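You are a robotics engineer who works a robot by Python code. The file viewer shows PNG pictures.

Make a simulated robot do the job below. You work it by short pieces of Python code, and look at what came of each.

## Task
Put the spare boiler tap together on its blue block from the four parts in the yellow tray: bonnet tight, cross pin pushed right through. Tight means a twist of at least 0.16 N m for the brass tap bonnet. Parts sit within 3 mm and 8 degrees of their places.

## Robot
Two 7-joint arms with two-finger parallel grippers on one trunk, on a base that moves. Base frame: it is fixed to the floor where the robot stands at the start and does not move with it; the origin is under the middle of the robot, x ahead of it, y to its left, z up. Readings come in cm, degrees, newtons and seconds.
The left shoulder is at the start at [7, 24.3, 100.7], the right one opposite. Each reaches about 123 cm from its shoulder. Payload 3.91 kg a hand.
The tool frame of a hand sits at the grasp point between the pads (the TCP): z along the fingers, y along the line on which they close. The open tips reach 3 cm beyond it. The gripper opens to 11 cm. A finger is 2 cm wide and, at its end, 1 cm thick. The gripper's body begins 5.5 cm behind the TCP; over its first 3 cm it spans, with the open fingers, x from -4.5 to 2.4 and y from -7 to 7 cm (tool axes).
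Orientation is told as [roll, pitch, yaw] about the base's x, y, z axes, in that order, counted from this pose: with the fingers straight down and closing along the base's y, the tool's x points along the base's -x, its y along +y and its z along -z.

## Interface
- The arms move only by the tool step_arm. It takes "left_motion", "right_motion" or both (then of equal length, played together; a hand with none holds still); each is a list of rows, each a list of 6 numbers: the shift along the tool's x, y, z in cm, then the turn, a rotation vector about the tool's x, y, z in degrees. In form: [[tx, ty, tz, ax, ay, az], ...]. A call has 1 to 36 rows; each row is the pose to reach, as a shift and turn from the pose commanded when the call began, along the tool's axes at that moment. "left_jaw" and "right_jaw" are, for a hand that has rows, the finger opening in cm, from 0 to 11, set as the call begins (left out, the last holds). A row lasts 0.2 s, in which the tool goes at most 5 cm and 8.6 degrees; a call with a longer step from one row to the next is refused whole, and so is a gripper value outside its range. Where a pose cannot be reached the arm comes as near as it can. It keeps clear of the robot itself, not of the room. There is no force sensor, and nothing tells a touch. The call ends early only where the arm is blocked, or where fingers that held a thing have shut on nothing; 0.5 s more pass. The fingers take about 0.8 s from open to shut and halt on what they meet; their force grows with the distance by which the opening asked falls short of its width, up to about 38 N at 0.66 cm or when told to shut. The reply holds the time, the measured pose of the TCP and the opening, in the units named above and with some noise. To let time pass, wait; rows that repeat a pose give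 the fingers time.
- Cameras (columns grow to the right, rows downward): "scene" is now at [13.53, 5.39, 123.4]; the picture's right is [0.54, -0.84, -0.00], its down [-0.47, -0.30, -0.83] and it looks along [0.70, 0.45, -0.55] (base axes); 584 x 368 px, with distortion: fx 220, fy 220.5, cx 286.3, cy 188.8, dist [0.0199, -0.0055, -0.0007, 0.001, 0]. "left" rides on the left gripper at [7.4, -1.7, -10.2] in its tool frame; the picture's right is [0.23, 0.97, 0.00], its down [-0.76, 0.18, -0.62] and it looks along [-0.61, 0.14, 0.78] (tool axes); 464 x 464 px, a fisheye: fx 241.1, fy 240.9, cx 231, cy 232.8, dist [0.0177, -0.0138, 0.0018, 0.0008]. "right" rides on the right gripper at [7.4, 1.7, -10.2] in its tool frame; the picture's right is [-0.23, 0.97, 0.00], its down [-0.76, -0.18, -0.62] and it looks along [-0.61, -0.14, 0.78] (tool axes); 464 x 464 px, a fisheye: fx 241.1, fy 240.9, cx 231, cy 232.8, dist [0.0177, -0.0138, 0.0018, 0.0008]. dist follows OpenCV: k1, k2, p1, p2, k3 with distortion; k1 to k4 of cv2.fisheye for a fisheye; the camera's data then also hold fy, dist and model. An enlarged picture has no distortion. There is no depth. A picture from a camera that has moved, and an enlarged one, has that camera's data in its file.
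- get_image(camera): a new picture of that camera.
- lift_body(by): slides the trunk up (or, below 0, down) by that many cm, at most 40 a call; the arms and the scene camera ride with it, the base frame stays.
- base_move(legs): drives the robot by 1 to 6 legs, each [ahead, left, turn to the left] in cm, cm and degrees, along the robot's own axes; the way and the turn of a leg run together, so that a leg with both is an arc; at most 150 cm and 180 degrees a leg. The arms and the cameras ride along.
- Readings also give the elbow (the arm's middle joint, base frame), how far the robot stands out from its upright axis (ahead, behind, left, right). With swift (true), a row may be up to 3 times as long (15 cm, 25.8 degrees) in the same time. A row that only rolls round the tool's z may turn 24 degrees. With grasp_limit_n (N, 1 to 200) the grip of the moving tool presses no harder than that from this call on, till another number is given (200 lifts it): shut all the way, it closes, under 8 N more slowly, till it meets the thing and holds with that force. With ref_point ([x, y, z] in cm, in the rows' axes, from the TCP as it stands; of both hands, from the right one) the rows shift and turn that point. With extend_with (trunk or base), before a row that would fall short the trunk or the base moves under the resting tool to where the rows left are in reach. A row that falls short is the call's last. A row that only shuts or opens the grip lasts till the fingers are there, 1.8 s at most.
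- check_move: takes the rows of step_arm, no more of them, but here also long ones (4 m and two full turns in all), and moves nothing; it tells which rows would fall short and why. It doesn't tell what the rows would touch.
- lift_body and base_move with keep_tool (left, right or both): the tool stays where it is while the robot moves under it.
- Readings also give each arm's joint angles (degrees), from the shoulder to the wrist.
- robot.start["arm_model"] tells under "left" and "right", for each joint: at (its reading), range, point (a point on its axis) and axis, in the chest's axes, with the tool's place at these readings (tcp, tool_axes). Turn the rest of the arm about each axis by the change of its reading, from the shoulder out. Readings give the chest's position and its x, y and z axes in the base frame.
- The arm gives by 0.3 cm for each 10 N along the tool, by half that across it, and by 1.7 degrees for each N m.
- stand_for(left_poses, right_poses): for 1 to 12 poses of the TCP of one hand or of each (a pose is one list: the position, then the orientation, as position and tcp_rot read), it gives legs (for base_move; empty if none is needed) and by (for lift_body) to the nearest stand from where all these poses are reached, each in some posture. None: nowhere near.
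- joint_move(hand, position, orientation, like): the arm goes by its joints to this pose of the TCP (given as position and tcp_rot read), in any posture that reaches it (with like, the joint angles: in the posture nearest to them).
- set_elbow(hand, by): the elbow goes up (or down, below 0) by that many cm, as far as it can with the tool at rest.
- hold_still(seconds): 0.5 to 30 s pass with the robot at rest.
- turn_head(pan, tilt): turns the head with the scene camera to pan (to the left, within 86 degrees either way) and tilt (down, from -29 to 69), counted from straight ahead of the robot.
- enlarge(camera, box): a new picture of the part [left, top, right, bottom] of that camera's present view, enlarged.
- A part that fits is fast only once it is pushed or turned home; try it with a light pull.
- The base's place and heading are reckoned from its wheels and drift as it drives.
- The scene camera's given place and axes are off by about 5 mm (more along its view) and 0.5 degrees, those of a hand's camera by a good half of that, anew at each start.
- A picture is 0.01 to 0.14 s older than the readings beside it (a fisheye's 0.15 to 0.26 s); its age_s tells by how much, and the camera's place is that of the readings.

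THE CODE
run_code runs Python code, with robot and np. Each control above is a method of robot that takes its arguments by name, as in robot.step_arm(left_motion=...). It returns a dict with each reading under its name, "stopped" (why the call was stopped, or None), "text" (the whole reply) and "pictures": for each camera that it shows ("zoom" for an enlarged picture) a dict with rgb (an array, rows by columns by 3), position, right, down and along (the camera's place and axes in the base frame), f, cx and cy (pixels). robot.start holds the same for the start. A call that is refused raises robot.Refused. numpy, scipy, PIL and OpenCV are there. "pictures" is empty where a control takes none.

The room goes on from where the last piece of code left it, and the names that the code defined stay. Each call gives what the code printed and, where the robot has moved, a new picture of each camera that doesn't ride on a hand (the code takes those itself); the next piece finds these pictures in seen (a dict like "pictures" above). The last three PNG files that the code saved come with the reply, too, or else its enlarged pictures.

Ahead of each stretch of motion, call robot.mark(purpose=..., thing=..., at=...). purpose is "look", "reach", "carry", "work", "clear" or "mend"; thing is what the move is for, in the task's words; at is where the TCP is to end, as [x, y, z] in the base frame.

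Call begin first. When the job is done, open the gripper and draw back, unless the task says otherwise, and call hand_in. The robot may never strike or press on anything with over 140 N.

Request:
begin()

```text
The code runs in /workdir/runs/start0.
time_s: 0.0
left_position: [39.73, 56.78, 111.73]
left_tcp_rot: [-0.1, 0.1, 0.0]
left_width: 11.0
left_joint angles: [38.0, 126.9, -19.6, 125.2, 126.6, -91.3, 17.2]
left_elbow: [-9.8, 68.41, 128.03]
right_position: [63.76, 7.12, 110.66]
right_tcp_rot: [0.0, 0.1, -0.1]
right_width: 11.0
right_joint angles: [96.2, 18.3, -64.1, 103.4, -77.0, 115.2, -90.7]
right_elbow: [59.0, -37.93, 107.92]
trunk travel left (down, up): [-45.2, 48.8]
robot x, y, heading: [-0.01, 0.1, 0.0]
stands out: [70.3, 27.0, 78.2, 46.2]
chest position: [0.66, 0.36, 100.69]
chest axes: [[1.0, 0.0, -0.0063], [0.0, 1.0, -0.0036], [0.0063, 0.0036, 1.0]]
head pan, tilt: [32.5, 33.1]
at 0 s; pictures: scene
```

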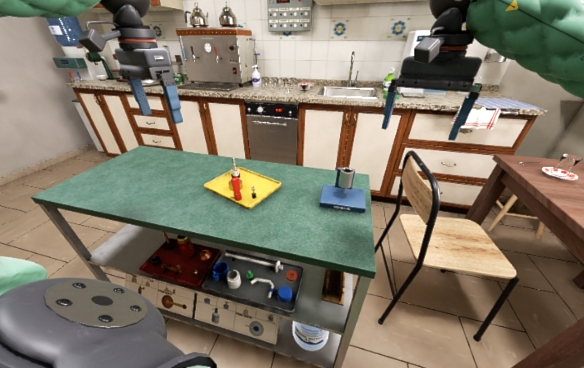

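```python
from PIL import Image
import cv2, json
print(robot.start.keys())
print({k:v for k,v in robot.start.items() if k not in('pictures','text')})
p=robot.start['pictures']['scene']; print({k:v for k,v in p.items() if k!='rgb'})
z1=robot.enlarge(camera='scene',box=[195,145,295,220])
z2=robot.enlarge(camera='scene',box=[305,155,385,220])
print(z1['text'])
for z in (z1,z2):
    p=z['pictures']['zoom']; print(p['rgb'].shape,{k:v for k,v in p.items() if k!='rgb'})
```

```text
dict_keys(['stopped', 'text', 'time_s', 'left_position', 'left_tcp_rot', 'left_width', 'left_joint angles', 'left_elbow', 'right_position', 'right_tcp_rot', 'right_width', 'right_joint angles', 'right_elbow', 'trunk travel left (down, up)', 'robot x, y, heading', 'stands out', 'chest position', 'chest axes', 'head pan, tilt', 'pictures', 'arm_model'])
{'stopped': None, 'time_s': 0.0, 'left_position': [39.73, 56.78, 111.73], 'left_tcp_rot': [-0.1, 0.1, 0.0], 'left_width': 11.0, 'left_joint angles': [38.0, 126.9, -19.6, 125.2, 126.6, -91.3, 17.2], 'left_elbow': [-9.8, 68.41, 128.03], 'right_position': [63.76, 7.12, 110.66], 'right_tcp_rot': [0.0, 0.1, -0.1], 'right_width': 11.0, 'right_joint angles': [96.2, 18.3, -64.1, 103.4, -77.0, 115.2, -90.7], 'right_elbow': [59.0, -37.93, 107.92], 'trunk travel left (down, up)': [-45.2, 48.8], 'robot x, y, heading': [-0.01, 0.1, 0.0], 'stands out': [70.3, 27.0, 78.2, 46.2], 'chest position': [0.66, 0.36, 100.69], 'chest axes': [[1.0, 0.0, -0.0063], [0.0, 1.0, -0.0036], [0.0063, 0.0036, 1.0]], 'head pan, tilt': [32.5, 33.1], 'arm_model': {'left': {'at': [37.97, 126.95, -19.65, 125.19, 126.58, -91.33, 17.17], 'range': [[-66.0, 170.0], [-23.0, 147.0], [-147.0, 147.0], [2.0, 144.0], [-164.0, 164.0], [-115.0, 115.0], [-172.0, 172.0]], 'point': [[6.37, 15.22, 0.17], [6.37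, 23.89, 0.2], [0.32, 36.82, 7.9], [-10.43, 67.76, 27.24], [5.63, 65.89, 30.0], [38.04, 55.85, 31.09], [38.1, 55.89, 25.59]], 'axis': [[0.0, -1.0, -0.0036], [0.7844, -0.0022, 0.6202], [0.3728, -0.7975, -0.4744], [0.203, 0.569, -0.7969], [-0.9548, 0.2955, -0.0322], [-0.2954, -0.9553, -0.0095], [-0.0115, -0.0064, 0.9999]], 'slides': [False, False, False, False, False, False, False], 'tcp': [38.26, 55.98, 12.09], 'tool_axes': [[-0.9999, 0.0003, -0.0115], [0.0003, 1.0, 0.0064], [0.0115, 0.0064, -0.9999]]}, 'right': {'at': [96.23, 18.32, -64.14, 103.4, -77.05, 115.18, -90.7], 'range': [[-66.0, 170.0], [-23.0, 147.0], [-147.0, 147.0], [2.0, 144.0], [-164.0, 164.0], [-115.0, 115.0], [-172.0, 172.0]], 'point': [[6.37, -15.95, 0.05], [6.37, -24.61, 0.02], [21.67, -29.72, 1.77], [58.23, -38.47, 7.59], [61.93, -24.46, 15.27], [62.14, 6.17, 29.91], [62.2, 6.21, 24.41]], 'axis': [[0.0, -1.0, -0.0036], [0.1147, 0.0036, -0.9934], [0.9431, -0.3147, 0.1078], [-0.2394, -0.4173, 0.8767], [0.0061, 0.9023, 0.4311], [-0.9999, 0.0123, -0.0115], [0.0116, 0.0061, -0.9999]], 'slides': [False, False, False, False, False, False, False], 'tcp': [62.36, 6.29, 10.91], 'tool_axes': [[-0.9999, 0.0, -0.0116], [-0.0001, 1.0, 0.0061], [0.0116, 0.0061, -0.9999]]}}}
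{'position': array([ 13.53,   5.39, 123.4 ]), 'right': array([ 5.371e-01, -8.435e-01, -3.000e-04]), 'down': array([-0.4661, -0.2965, -0.8336]), 'along': array([ 0.703 ,  0.4478, -0.5524]), 'f': 220.0, 'cx': 286.3, 'cy': 188.8, 'fy': 220.5, 'dist': array([ 0.0199, -0.0055, -0.0007,  0.001 ,  0.    ]), 'model': 'radial', 'age_s': 0.039}
4.97 times; it has an f, cx and cy of its own
(372, 584, 3) {'position': array([ 13.53,   5.39, 123.4 ]), 'right': array([ 5.371e-01, -8.435e-01, -3.000e-04]), 'down': array([-0.4661, -0.2965, -0.8336]), 'along': array([ 0.703 ,  0.4478, -0.5524]), 'f': 1094.4, 'cx': 497.0, 'cy': 217.1, 'age_s': 0.039}
(372, 584, 3) {'position': array([ 13.53,   5.39, 123.4 ]), 'right': array([ 5.371e-01, -8.435e-01, -3.000e-04]), 'down': array([-0.4661, -0.2965, -0.8336]), 'along': array([ 0.703 ,  0.4478, -0.5524]), 'f': 1264.4, 'cx': -43.9, 'cy': 193.5, 'age_s': 0.039}
at 0 s; pictures: 002_zoom.png, 003_zoom.png
```

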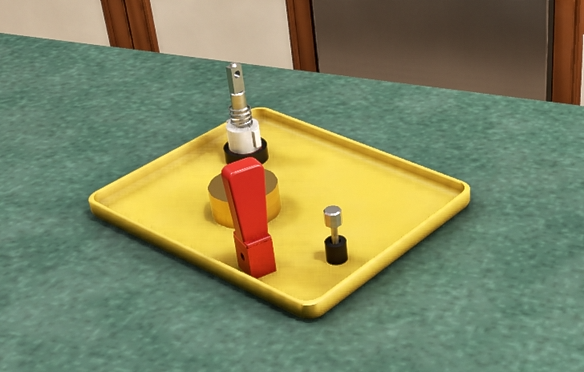

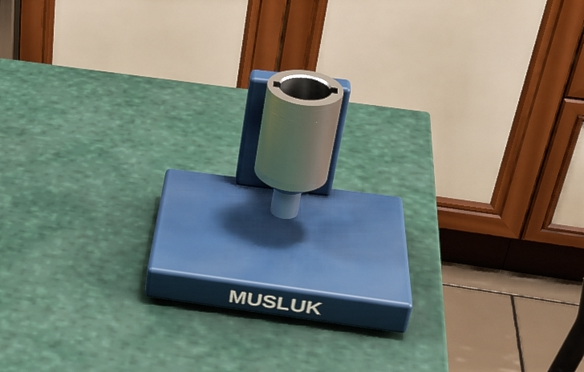

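```python
def save(name,rgb,s=1):
    im=Image.fromarray(np.asarray(rgb).astype(np.uint8))
    if s!=1: im=im.resize((int(im.width*s),int(im.height*s)),Image.BICUBIC)
    im.save(name)
Z={}
def zoom(cam,box,name=None,s=1):
    p=robot.enlarge(camera=cam,box=[float(b) for b in box])['pictures']['zoom']
    if name: Z[name]=p; save(name+'.png',p['rgb'],s)
    return p
zoom('scene',[215,152,259,182],'s_stem',2)
zoom('scene',[219,172,265,204],'s_handle',2)
zoom('scene',[321,162,369,196],'s_body',2)
```

```text
at 0 s; pictures: s_stem.png, s_handle.png, s_body.png
```

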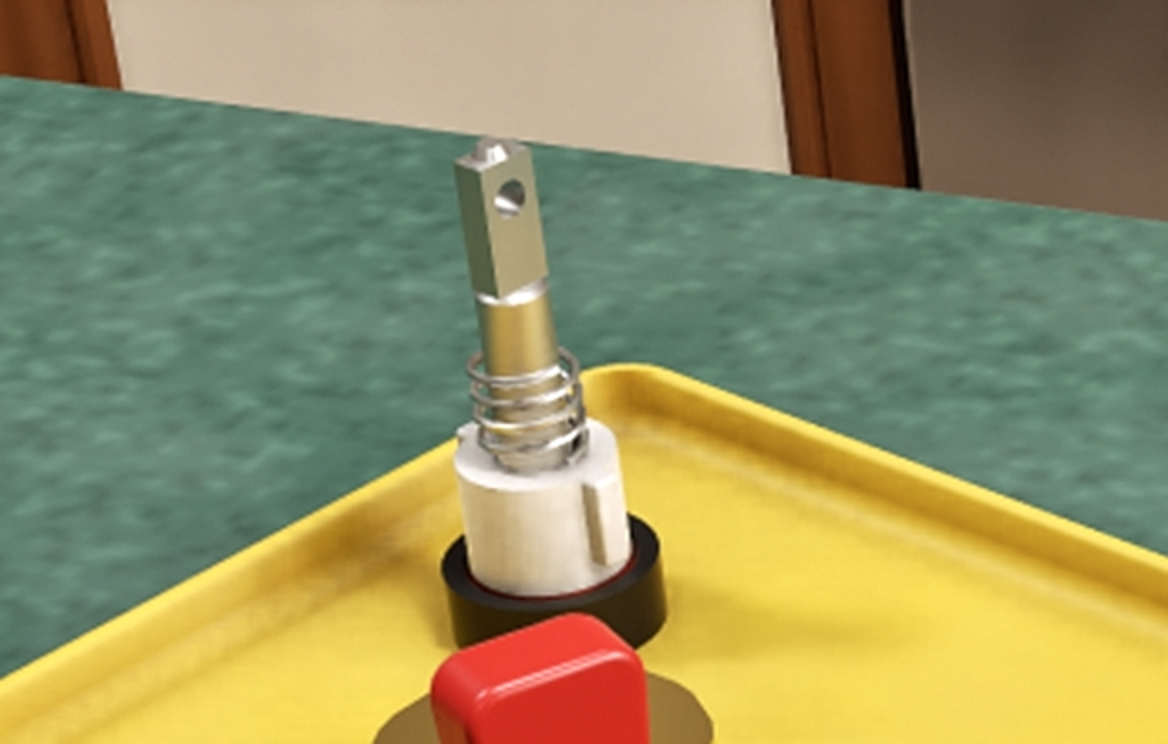

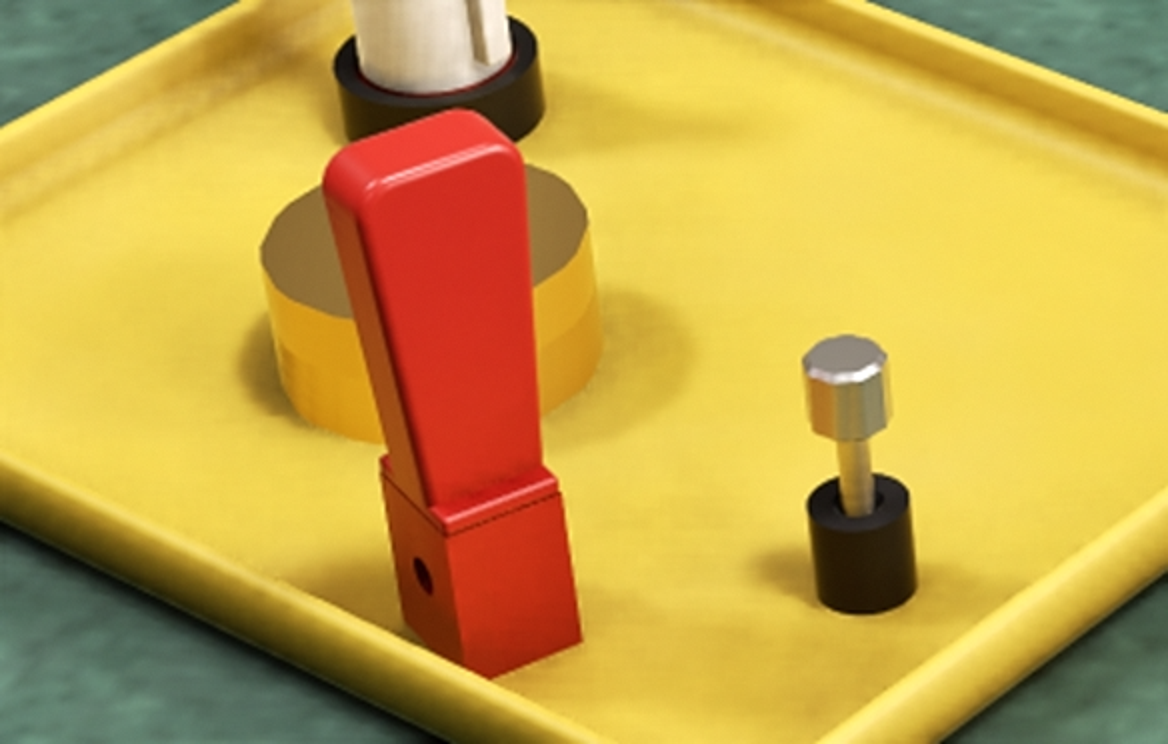

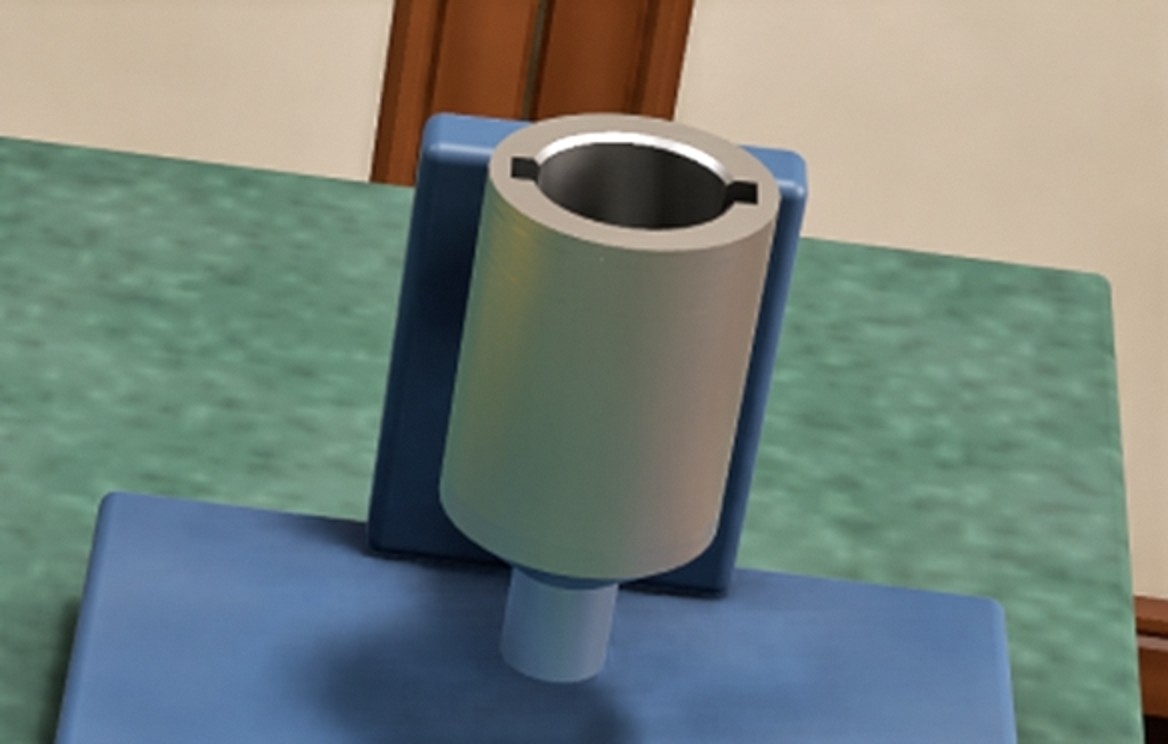

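```python
def img(cam,name=None,s=1):
    p=robot.get_image(camera=cam)['pictures'][cam]
    if name: Z[name]=p; save(name+'.png',p['rgb'],s)
    return p
l0=img('left','l0',2); r0=img('right','r0',2); s0=img('scene','s0',2)
for p in (l0,r0): print({k:v for k,v in p.items() if k!='rgb'})
```

```text
{'position': array([ 32.2 ,  55.22, 122.05]), 'right': array([-2.276e-01,  9.737e-01,  3.000e-04]), 'down': array([0.7606, 0.1775, 0.6246]), 'along': array([ 0.6081,  0.1424, -0.781 ]), 'f': 241.1, 'cx': 231.0, 'cy': 232.8, 'fy': 240.9, 'dist': array([ 0.0177, -0.0138,  0.0018,  0.0008]), 'model': 'fisheye', 'age_s': 0.176}
{'position': array([ 56.36,   8.9 , 120.91]), 'right': array([ 0.2277,  0.9738, -0.0016]), 'down': array([ 0.7623, -0.1772,  0.6225]), 'along': array([ 0.6059, -0.143 , -0.7825]), 'f': 241.1, 'cx': 231.0, 'cy': 232.8, 'fy': 240.9, 'dist': array([ 0.0177, -0.0138,  0.0018,  0.0008]), 'model': 'fisheye', 'age_s': 0.185}
at 0 s; pictures: l0.png, r0.png, s0.png
```

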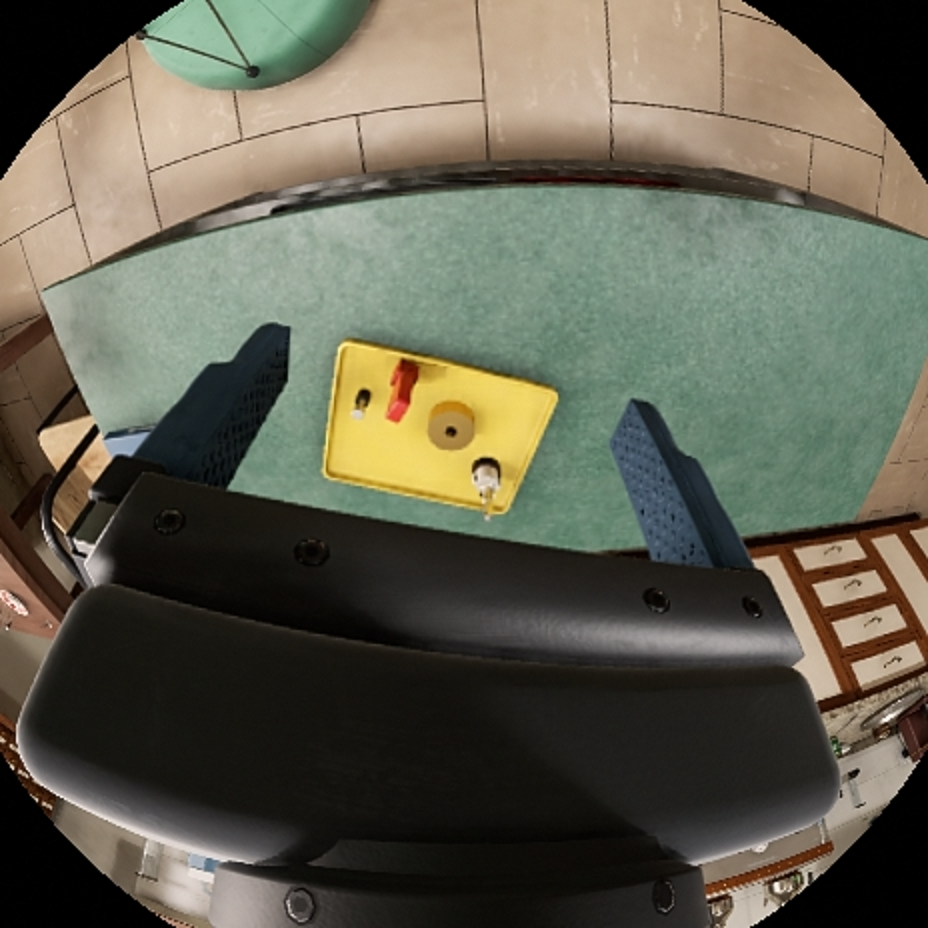

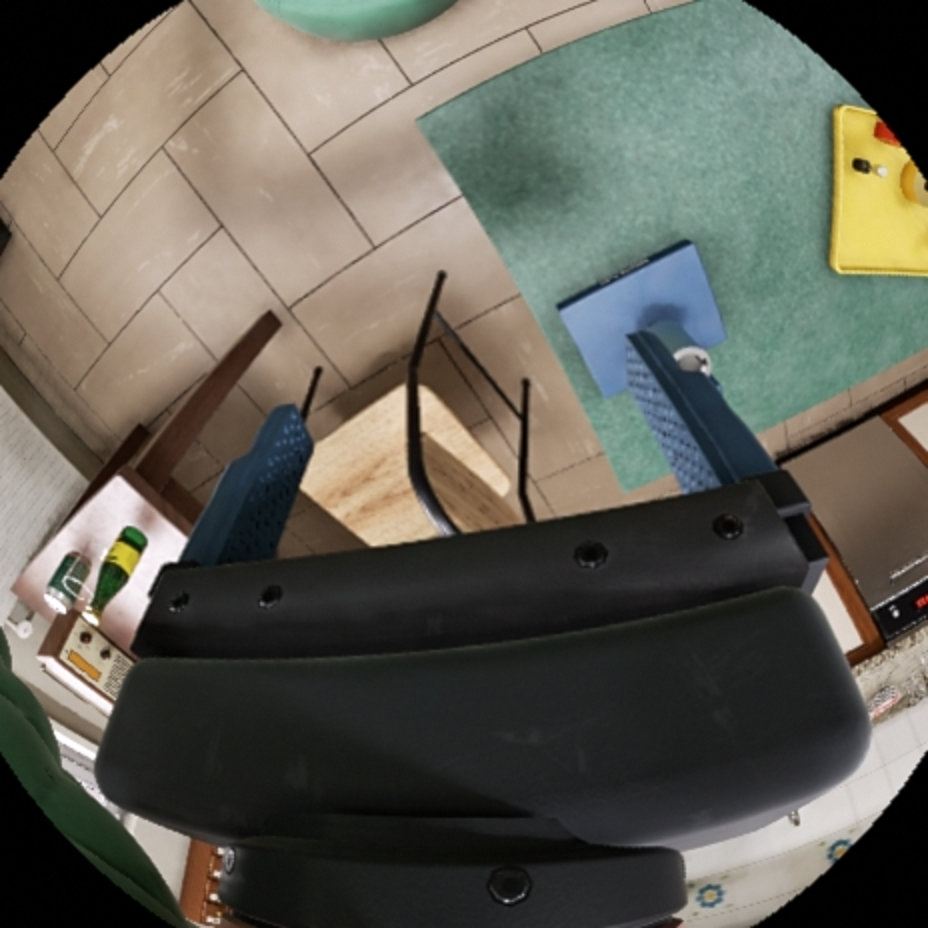

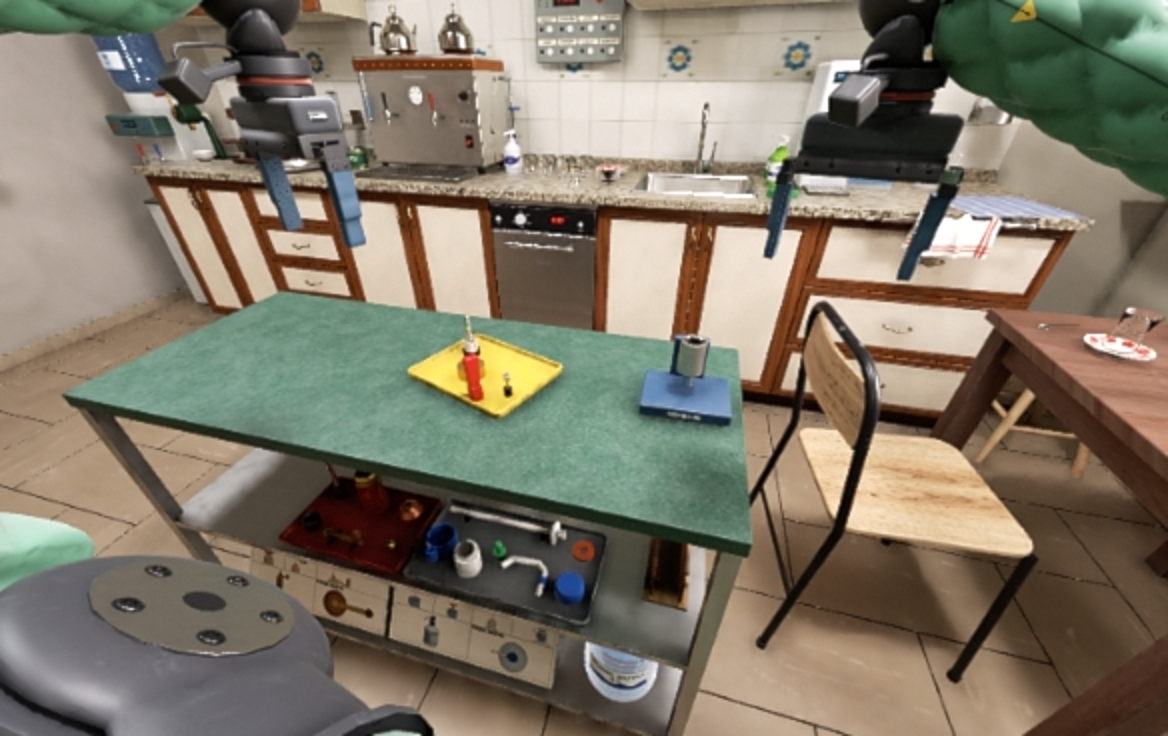

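```python
a=zoom('left',[165,165,245,245],'l_a',2)
b=zoom('left',[200,195,280,275],'l_b',2)
c=zoom('right',[275,112,375,212],'r_a',2)
for p in (a,b,c): print(p['rgb'].shape,{k:v for k,v in p.items() if k!='rgb'})
```

```text
(464, 464, 3) {'position': array([ 32.2 ,  55.22, 122.05]), 'right': array([-2.276e-01,  9.737e-01,  3.000e-04]), 'down': array([0.7606, 0.1775, 0.6246]), 'along': array([ 0.6081,  0.1424, -0.781 ]), 'f': 1333.5, 'cx': 384.1, 'cy': 394.4, 'age_s': 0.176}
(464, 464, 3) {'position': array([ 32.2 ,  55.22, 122.05]), 'right': array([-2.276e-01,  9.737e-01,  3.000e-04]), 'down': array([0.7606, 0.1775, 0.6246]), 'along': array([ 0.6081,  0.1424, -0.781 ]), 'f': 1367.2, 'cx': 178.7, 'cy': 219.0, 'age_s': 0.176}
(464, 464, 3) {'position': array([ 56.36,   8.9 , 120.91]), 'right': array([ 0.2277,  0.9738, -0.0016]), 'down': array([ 0.7623, -0.1772,  0.6225]), 'along': array([ 0.6059, -0.143 , -0.7825]), 'f': 821.1, 'cx': -152.1, 'cy': 526.3, 'age_s': 0.185}
at 0 s; pictures: l_a.png, l_b.png, r_a.png
```

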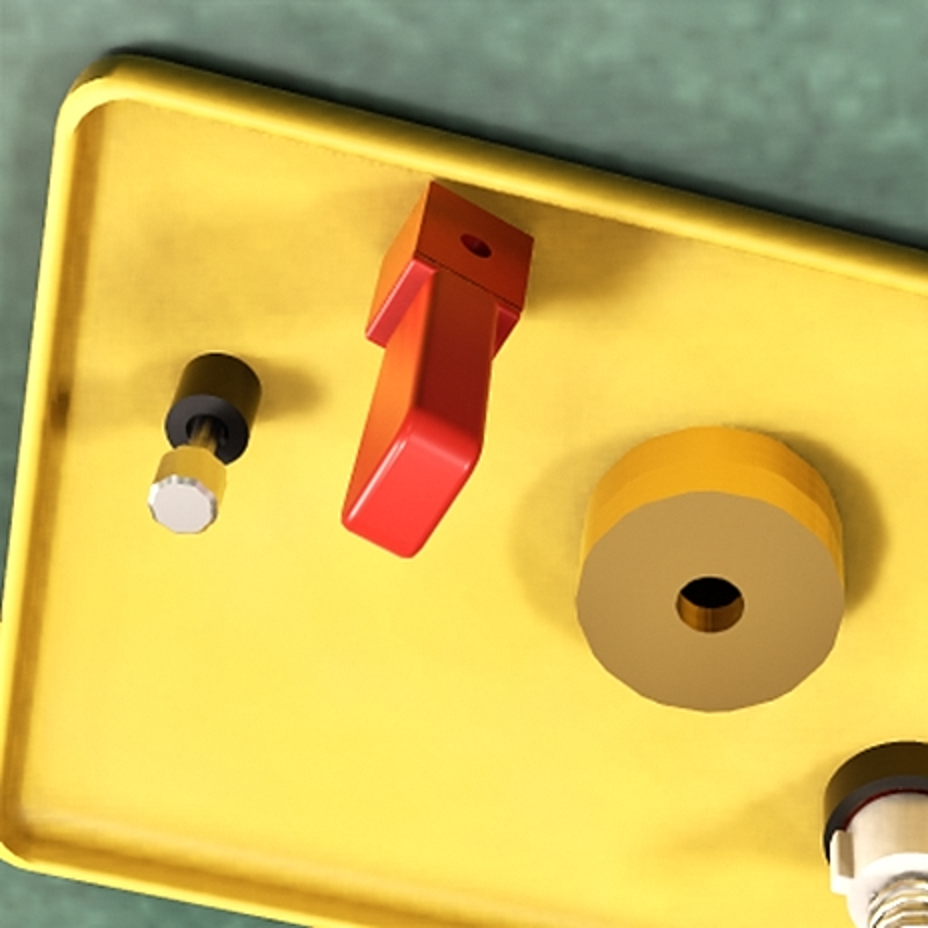

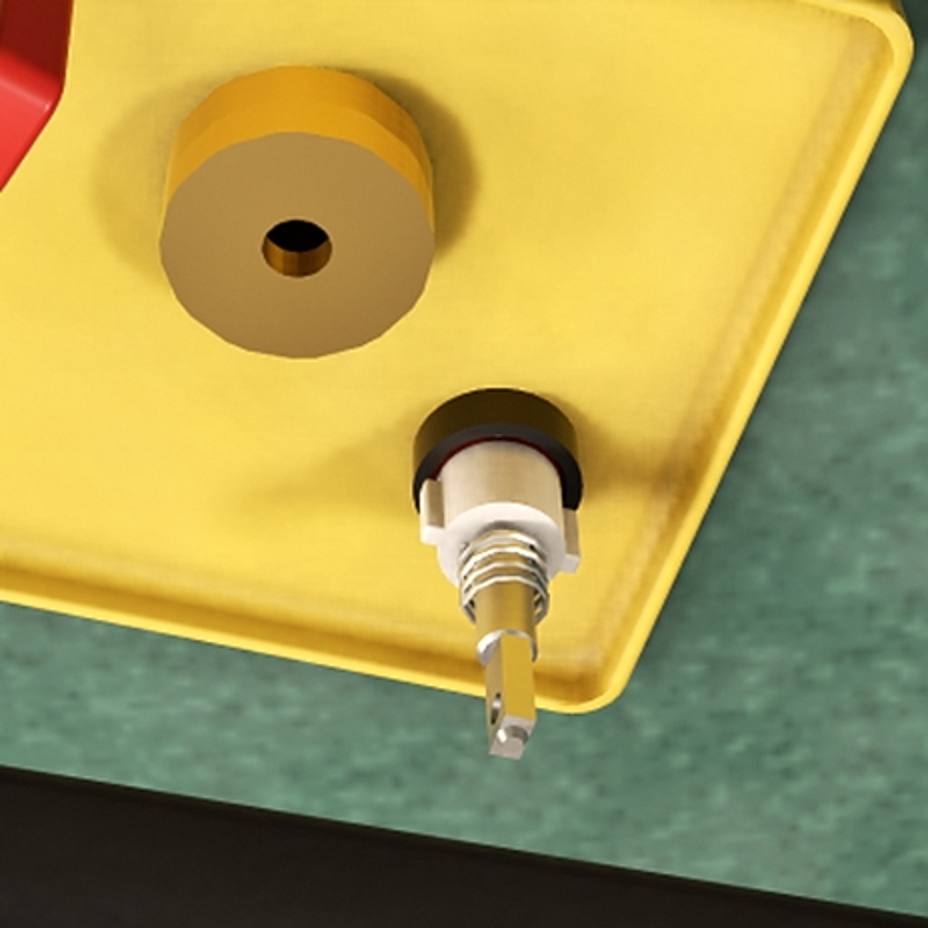

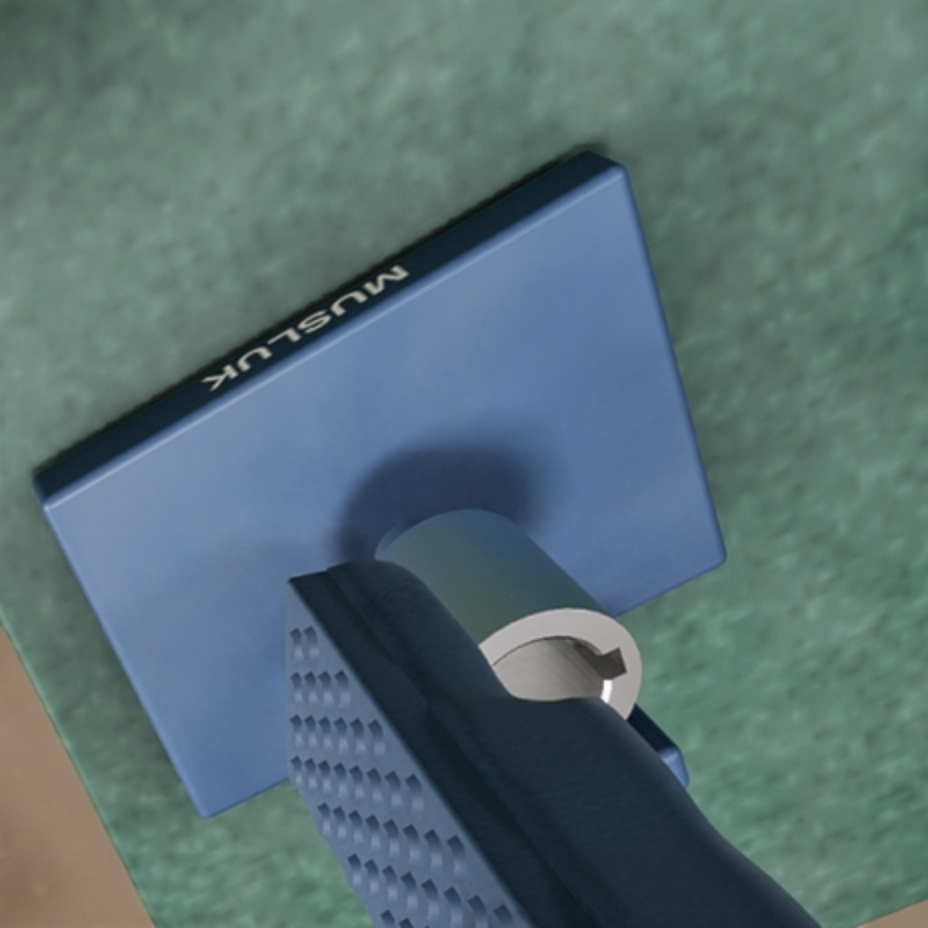

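```python
from scipy.spatial.transform import Rotation as Rot, Slerp
from scipy.optimize import least_squares
np.set_printoptions(precision=3,suppress=True,linewidth=160)
def camR(p):
    R=np.array([p['right'],p['down'],p['along']]).T
    U,_,V=np.linalg.svd(R); return U@V
def ray(p,u,v,s=2):
    if isinstance(p,str): p=Z[p]
    u=(u+.5)/s-.5; v=(v+.5)/s-.5
    K=np.array([[p['f'],0,p['cx']],[0,p.get('fy',p['f']),p['cy']],[0,0,1.]])
    if p.get('model')=='fisheye':
        x,y=cv2.fisheye.undistortPoints(np.array([[[u,v]]],float),K,np.array(p['dist'],float))[0,0]
    elif 'dist' in p:
        x,y=cv2.undistortPoints(np.array([[[u,v]]],float),K,np.array(p['dist'],float))[0,0]
    else: x,y=(u-p['cx'])/p['f'],(v-p['cy'])/p['f']
    d=camR(p)@np.array([x,y,1]); return np.array(p['position'],float),d/np.linalg.norm(d)
def proj(p,X,s=2):
    if isinstance(p,str): p=Z[p]
    X=np.atleast_2d(np.array(X,float)); c=(X-p['position'])@camR(p)
    K=np.array([[p['f'],0,p['cx']],[0,p.get('fy',p['f']),p['cy']],[0,0,1.]])
    if p.get('model')=='fisheye':
        uv=cv2.fisheye.projectPoints(c[None],np.zeros(3),np.zeros(3),K,np.array(p['dist'],float))[0][0]
    elif 'dist' in p:
        uv=cv2.projectPoints(c,np.zeros(3),np.zeros(3),K,np.array(p['dist'],float))[0][:,0]
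    else: uv=c[:,:2]/c[:,2:]*p['f']+[p['cx'],p['cy']]
    return (uv+.5)*s-.5
def tri(*obs):
    A=np.zeros((3,3));b=np.zeros(3);rs=[ray(*o) for o in obs]
    for o,d in rs:
        M=np.eye(3)-np.outer(d,d);A+=M;b+=M@o
    X=np.linalg.solve(A,b)
    return X,[round(float(np.linalg.norm(np.cross(X-o,d))),2) for o,d in rs]
def onz(p,u,v,z,s=2):
    o,d=ray(p,u,v,s); return o+d*(z-o[2])/d[2]
print('pin top',tri(('s_handle',845,355),('l_a',183,507)))
print('stem top',tri(('s_stem',493,145),('l_b',513,745)))
print('handle hole',tri(('s_handle',423,576),('l_a',476,245)))
print('handle bottom corner',tri(('s_handle',472,686),('l_a',432,181)))
print('handle top',tri(('s_handle',424,152),('l_a',410,486)))
print('bonnet top',tri(('s_handle',424,237),('l_a',711,602)))
print('slot',tri(('s_body',512,167),('r_a',622,661)))
Z['z2']=z2['pictures']['zoom'];Z['z1']=z1['pictures']['zoom']
print('block FL',tri(('z2',148,268,1),('r_a',622,168)))
print('block FR',tri(('z2',411,304,1),('r_a',45,505)))
print('block BR',tri(('z2',402,198,1),('r_a',205,815)))
print('block BL',tri(('z2',167,170,1),('r_a',725,560)))
zoom('right',[410,45,464,110],'r_b',2)
zoom('scene',[170,20,260,95],'s_boiler',2)
zoom('scene',[120,225,350,350],'s_shelf',2)
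```

```text
pin top (array([61.515, 50.486, 80.446]), [0.83, 0.83])
stem top (array([69.202, 66.607, 84.545]), [0.84, 0.84])
handle hole (array([56.417, 54.895, 77.763]), [0.87, 0.87])
handle bottom corner (array([56.093, 53.869, 76.294]), [0.89, 0.89])
handle top (array([57.379, 54.543, 84.772]), [0.9, 0.9])
bonnet top (array([62.777, 60.747, 78.462]), [0.88, 0.88])
slot (array([74.647, 23.677, 90.02 ]), [0.07, 0.07])
block FL (array([68.191, 27.23 , 79.972]), [0.01, 0.01])
block FR (array([72.859, 13.787, 80.041]), [0.18, 0.18])
block BR (array([82.638, 17.216, 80.338]), [0.24, 0.24])
block BL (array([78.198, 30.691, 80.096]), [0.07, 0.07])
at 0 s; pictures: r_b.png, s_boiler.png, s_shelf.png
```

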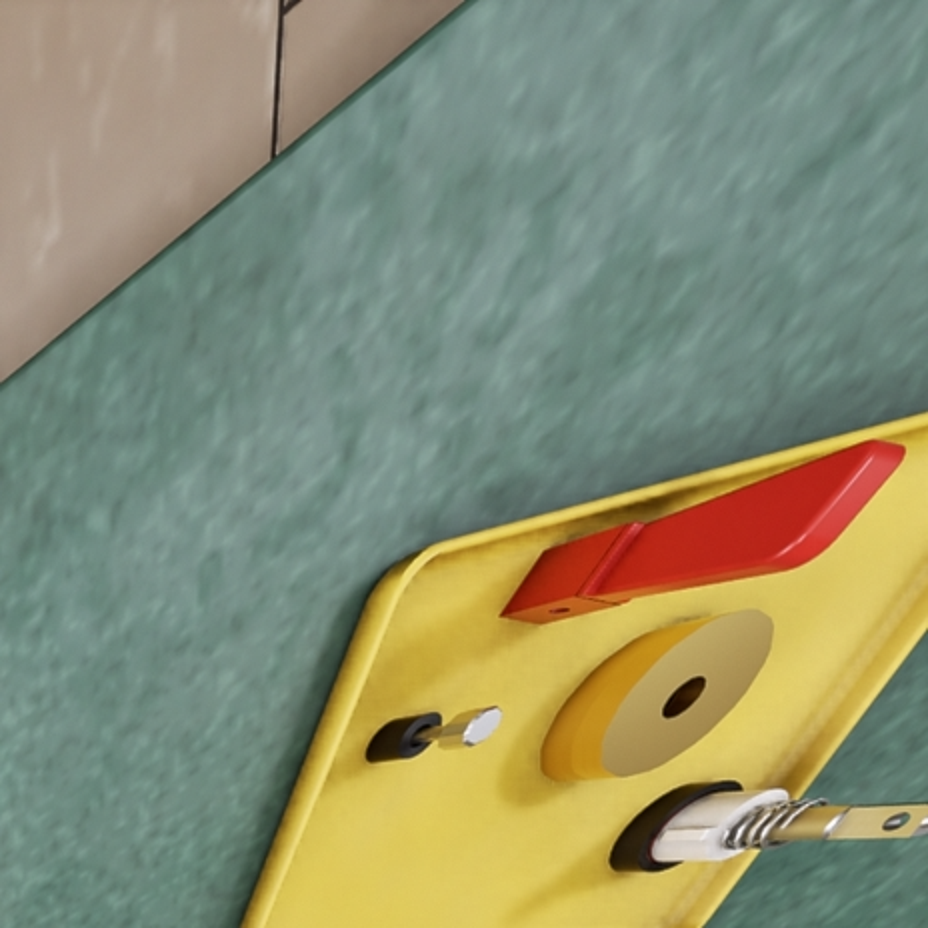

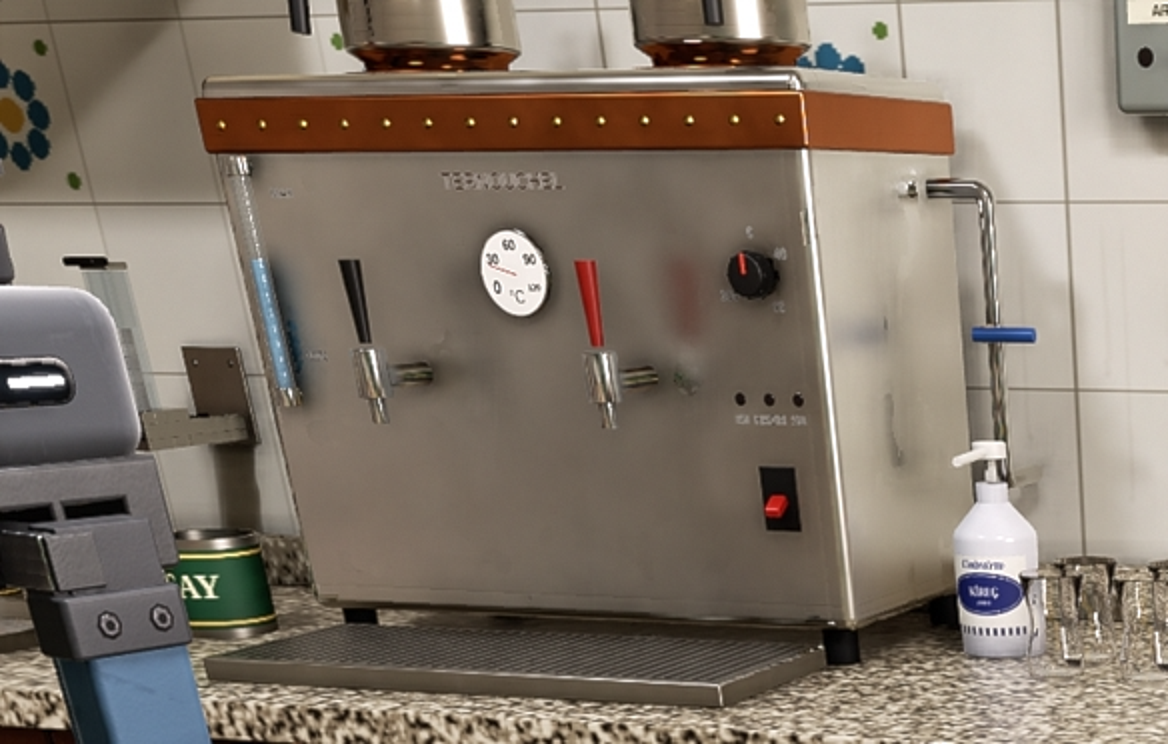

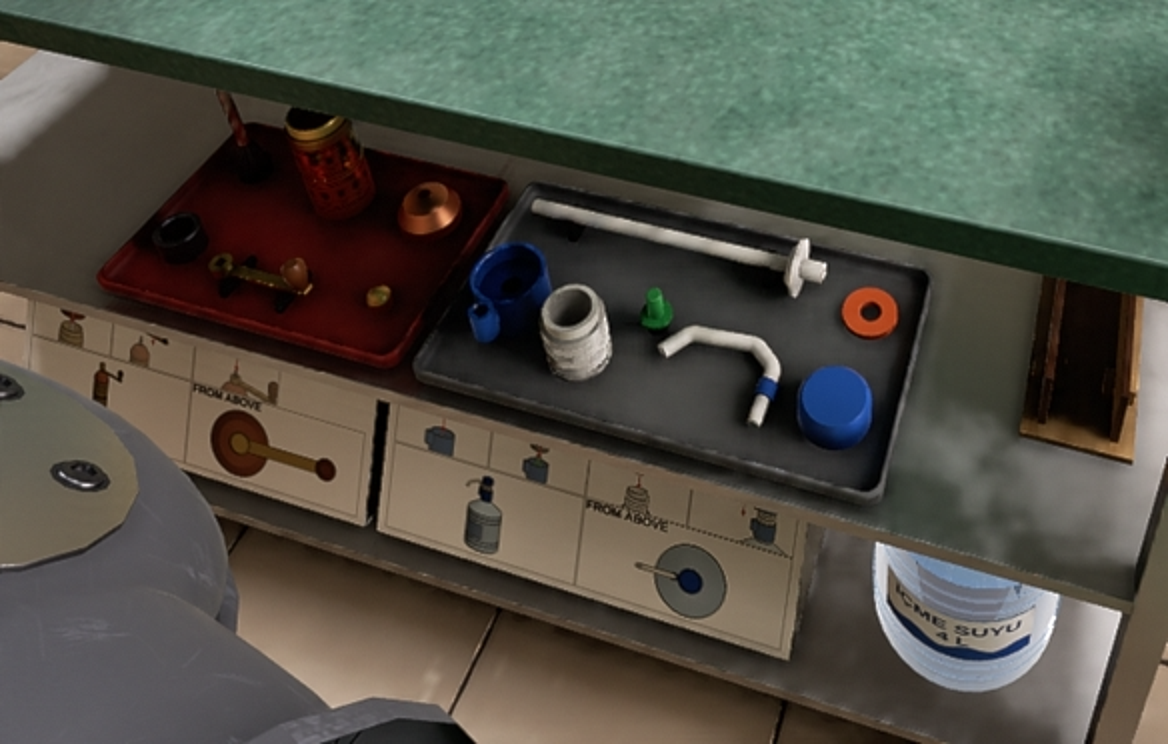

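```python
zoom('left',[70,150,170,250],'l_f1',2)
zoom('left',[290,190,390,290],'l_f2',2)
zoom('scene',[112,65,202,130],'s_lf',2)
```

```text
at 0 s; pictures: l_f1.png, l_f2.png, s_lf.png
```

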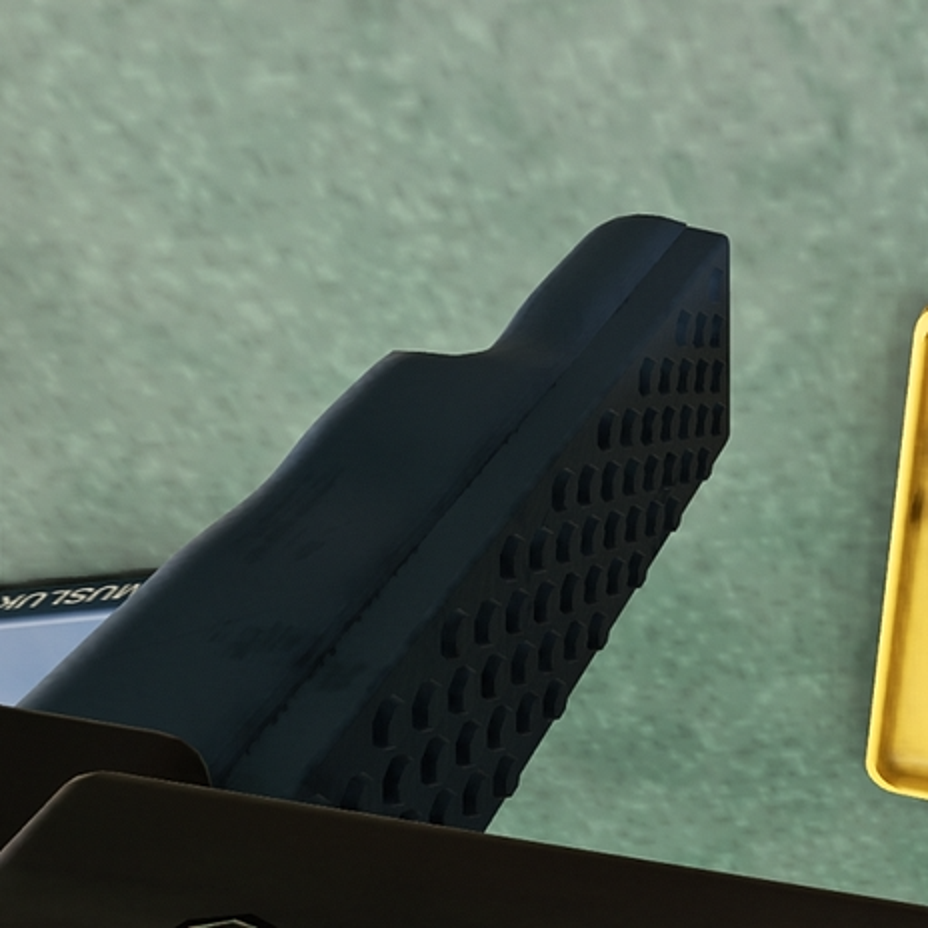

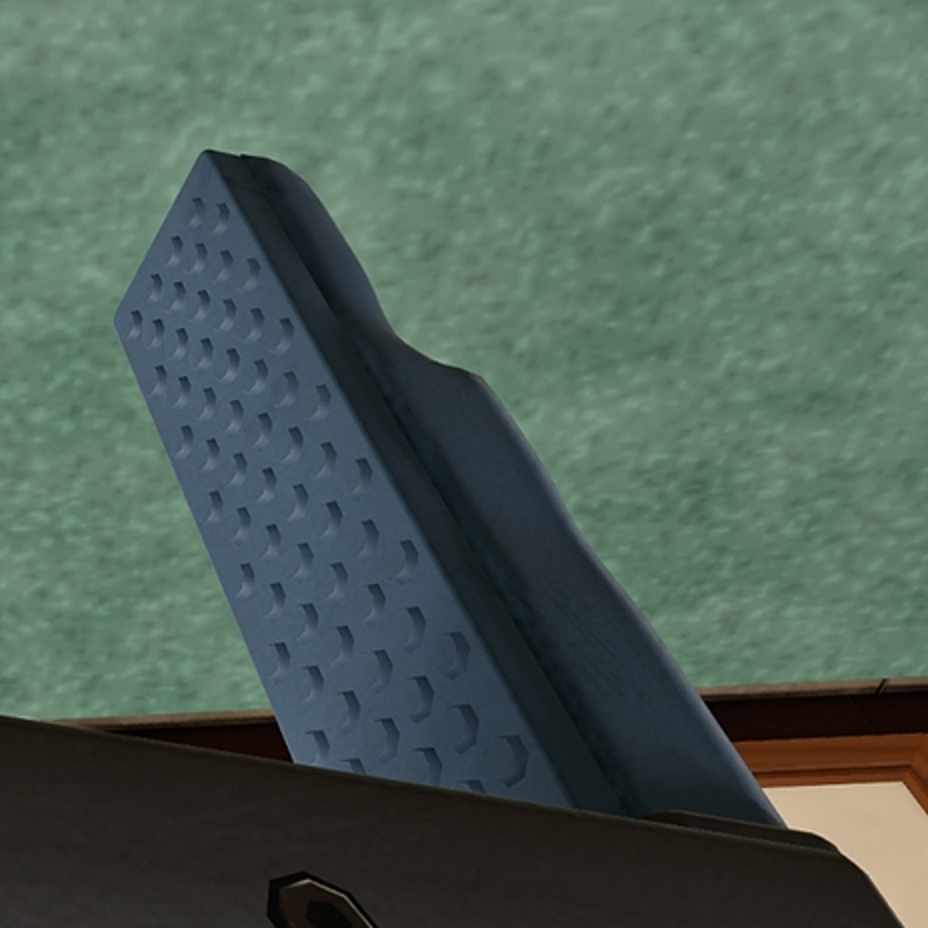

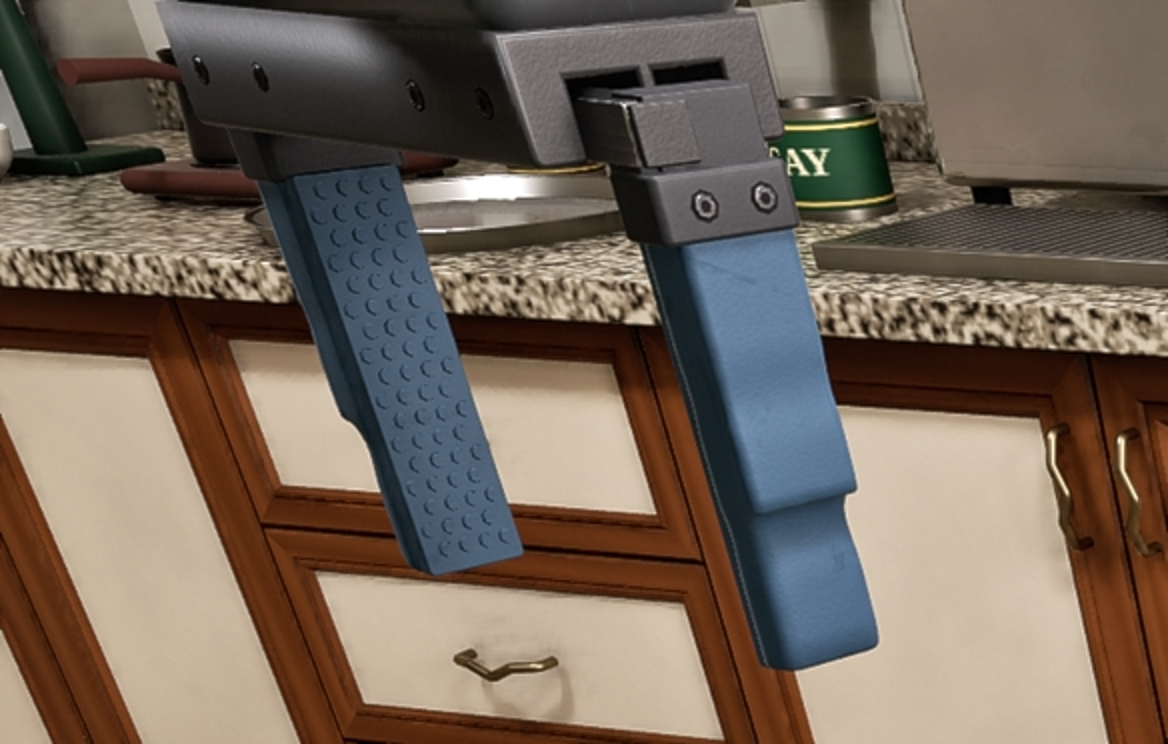

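```python
zoom('scene',[370,75,490,150],'s_rf',2)
zoom('left',[155,150,285,280],'l_tray',2)
zoom('scene',[198,152,288,212],'s_tray',2)
```

```text
at 0 s; pictures: s_rf.png, l_tray.png, s_tray.png
```

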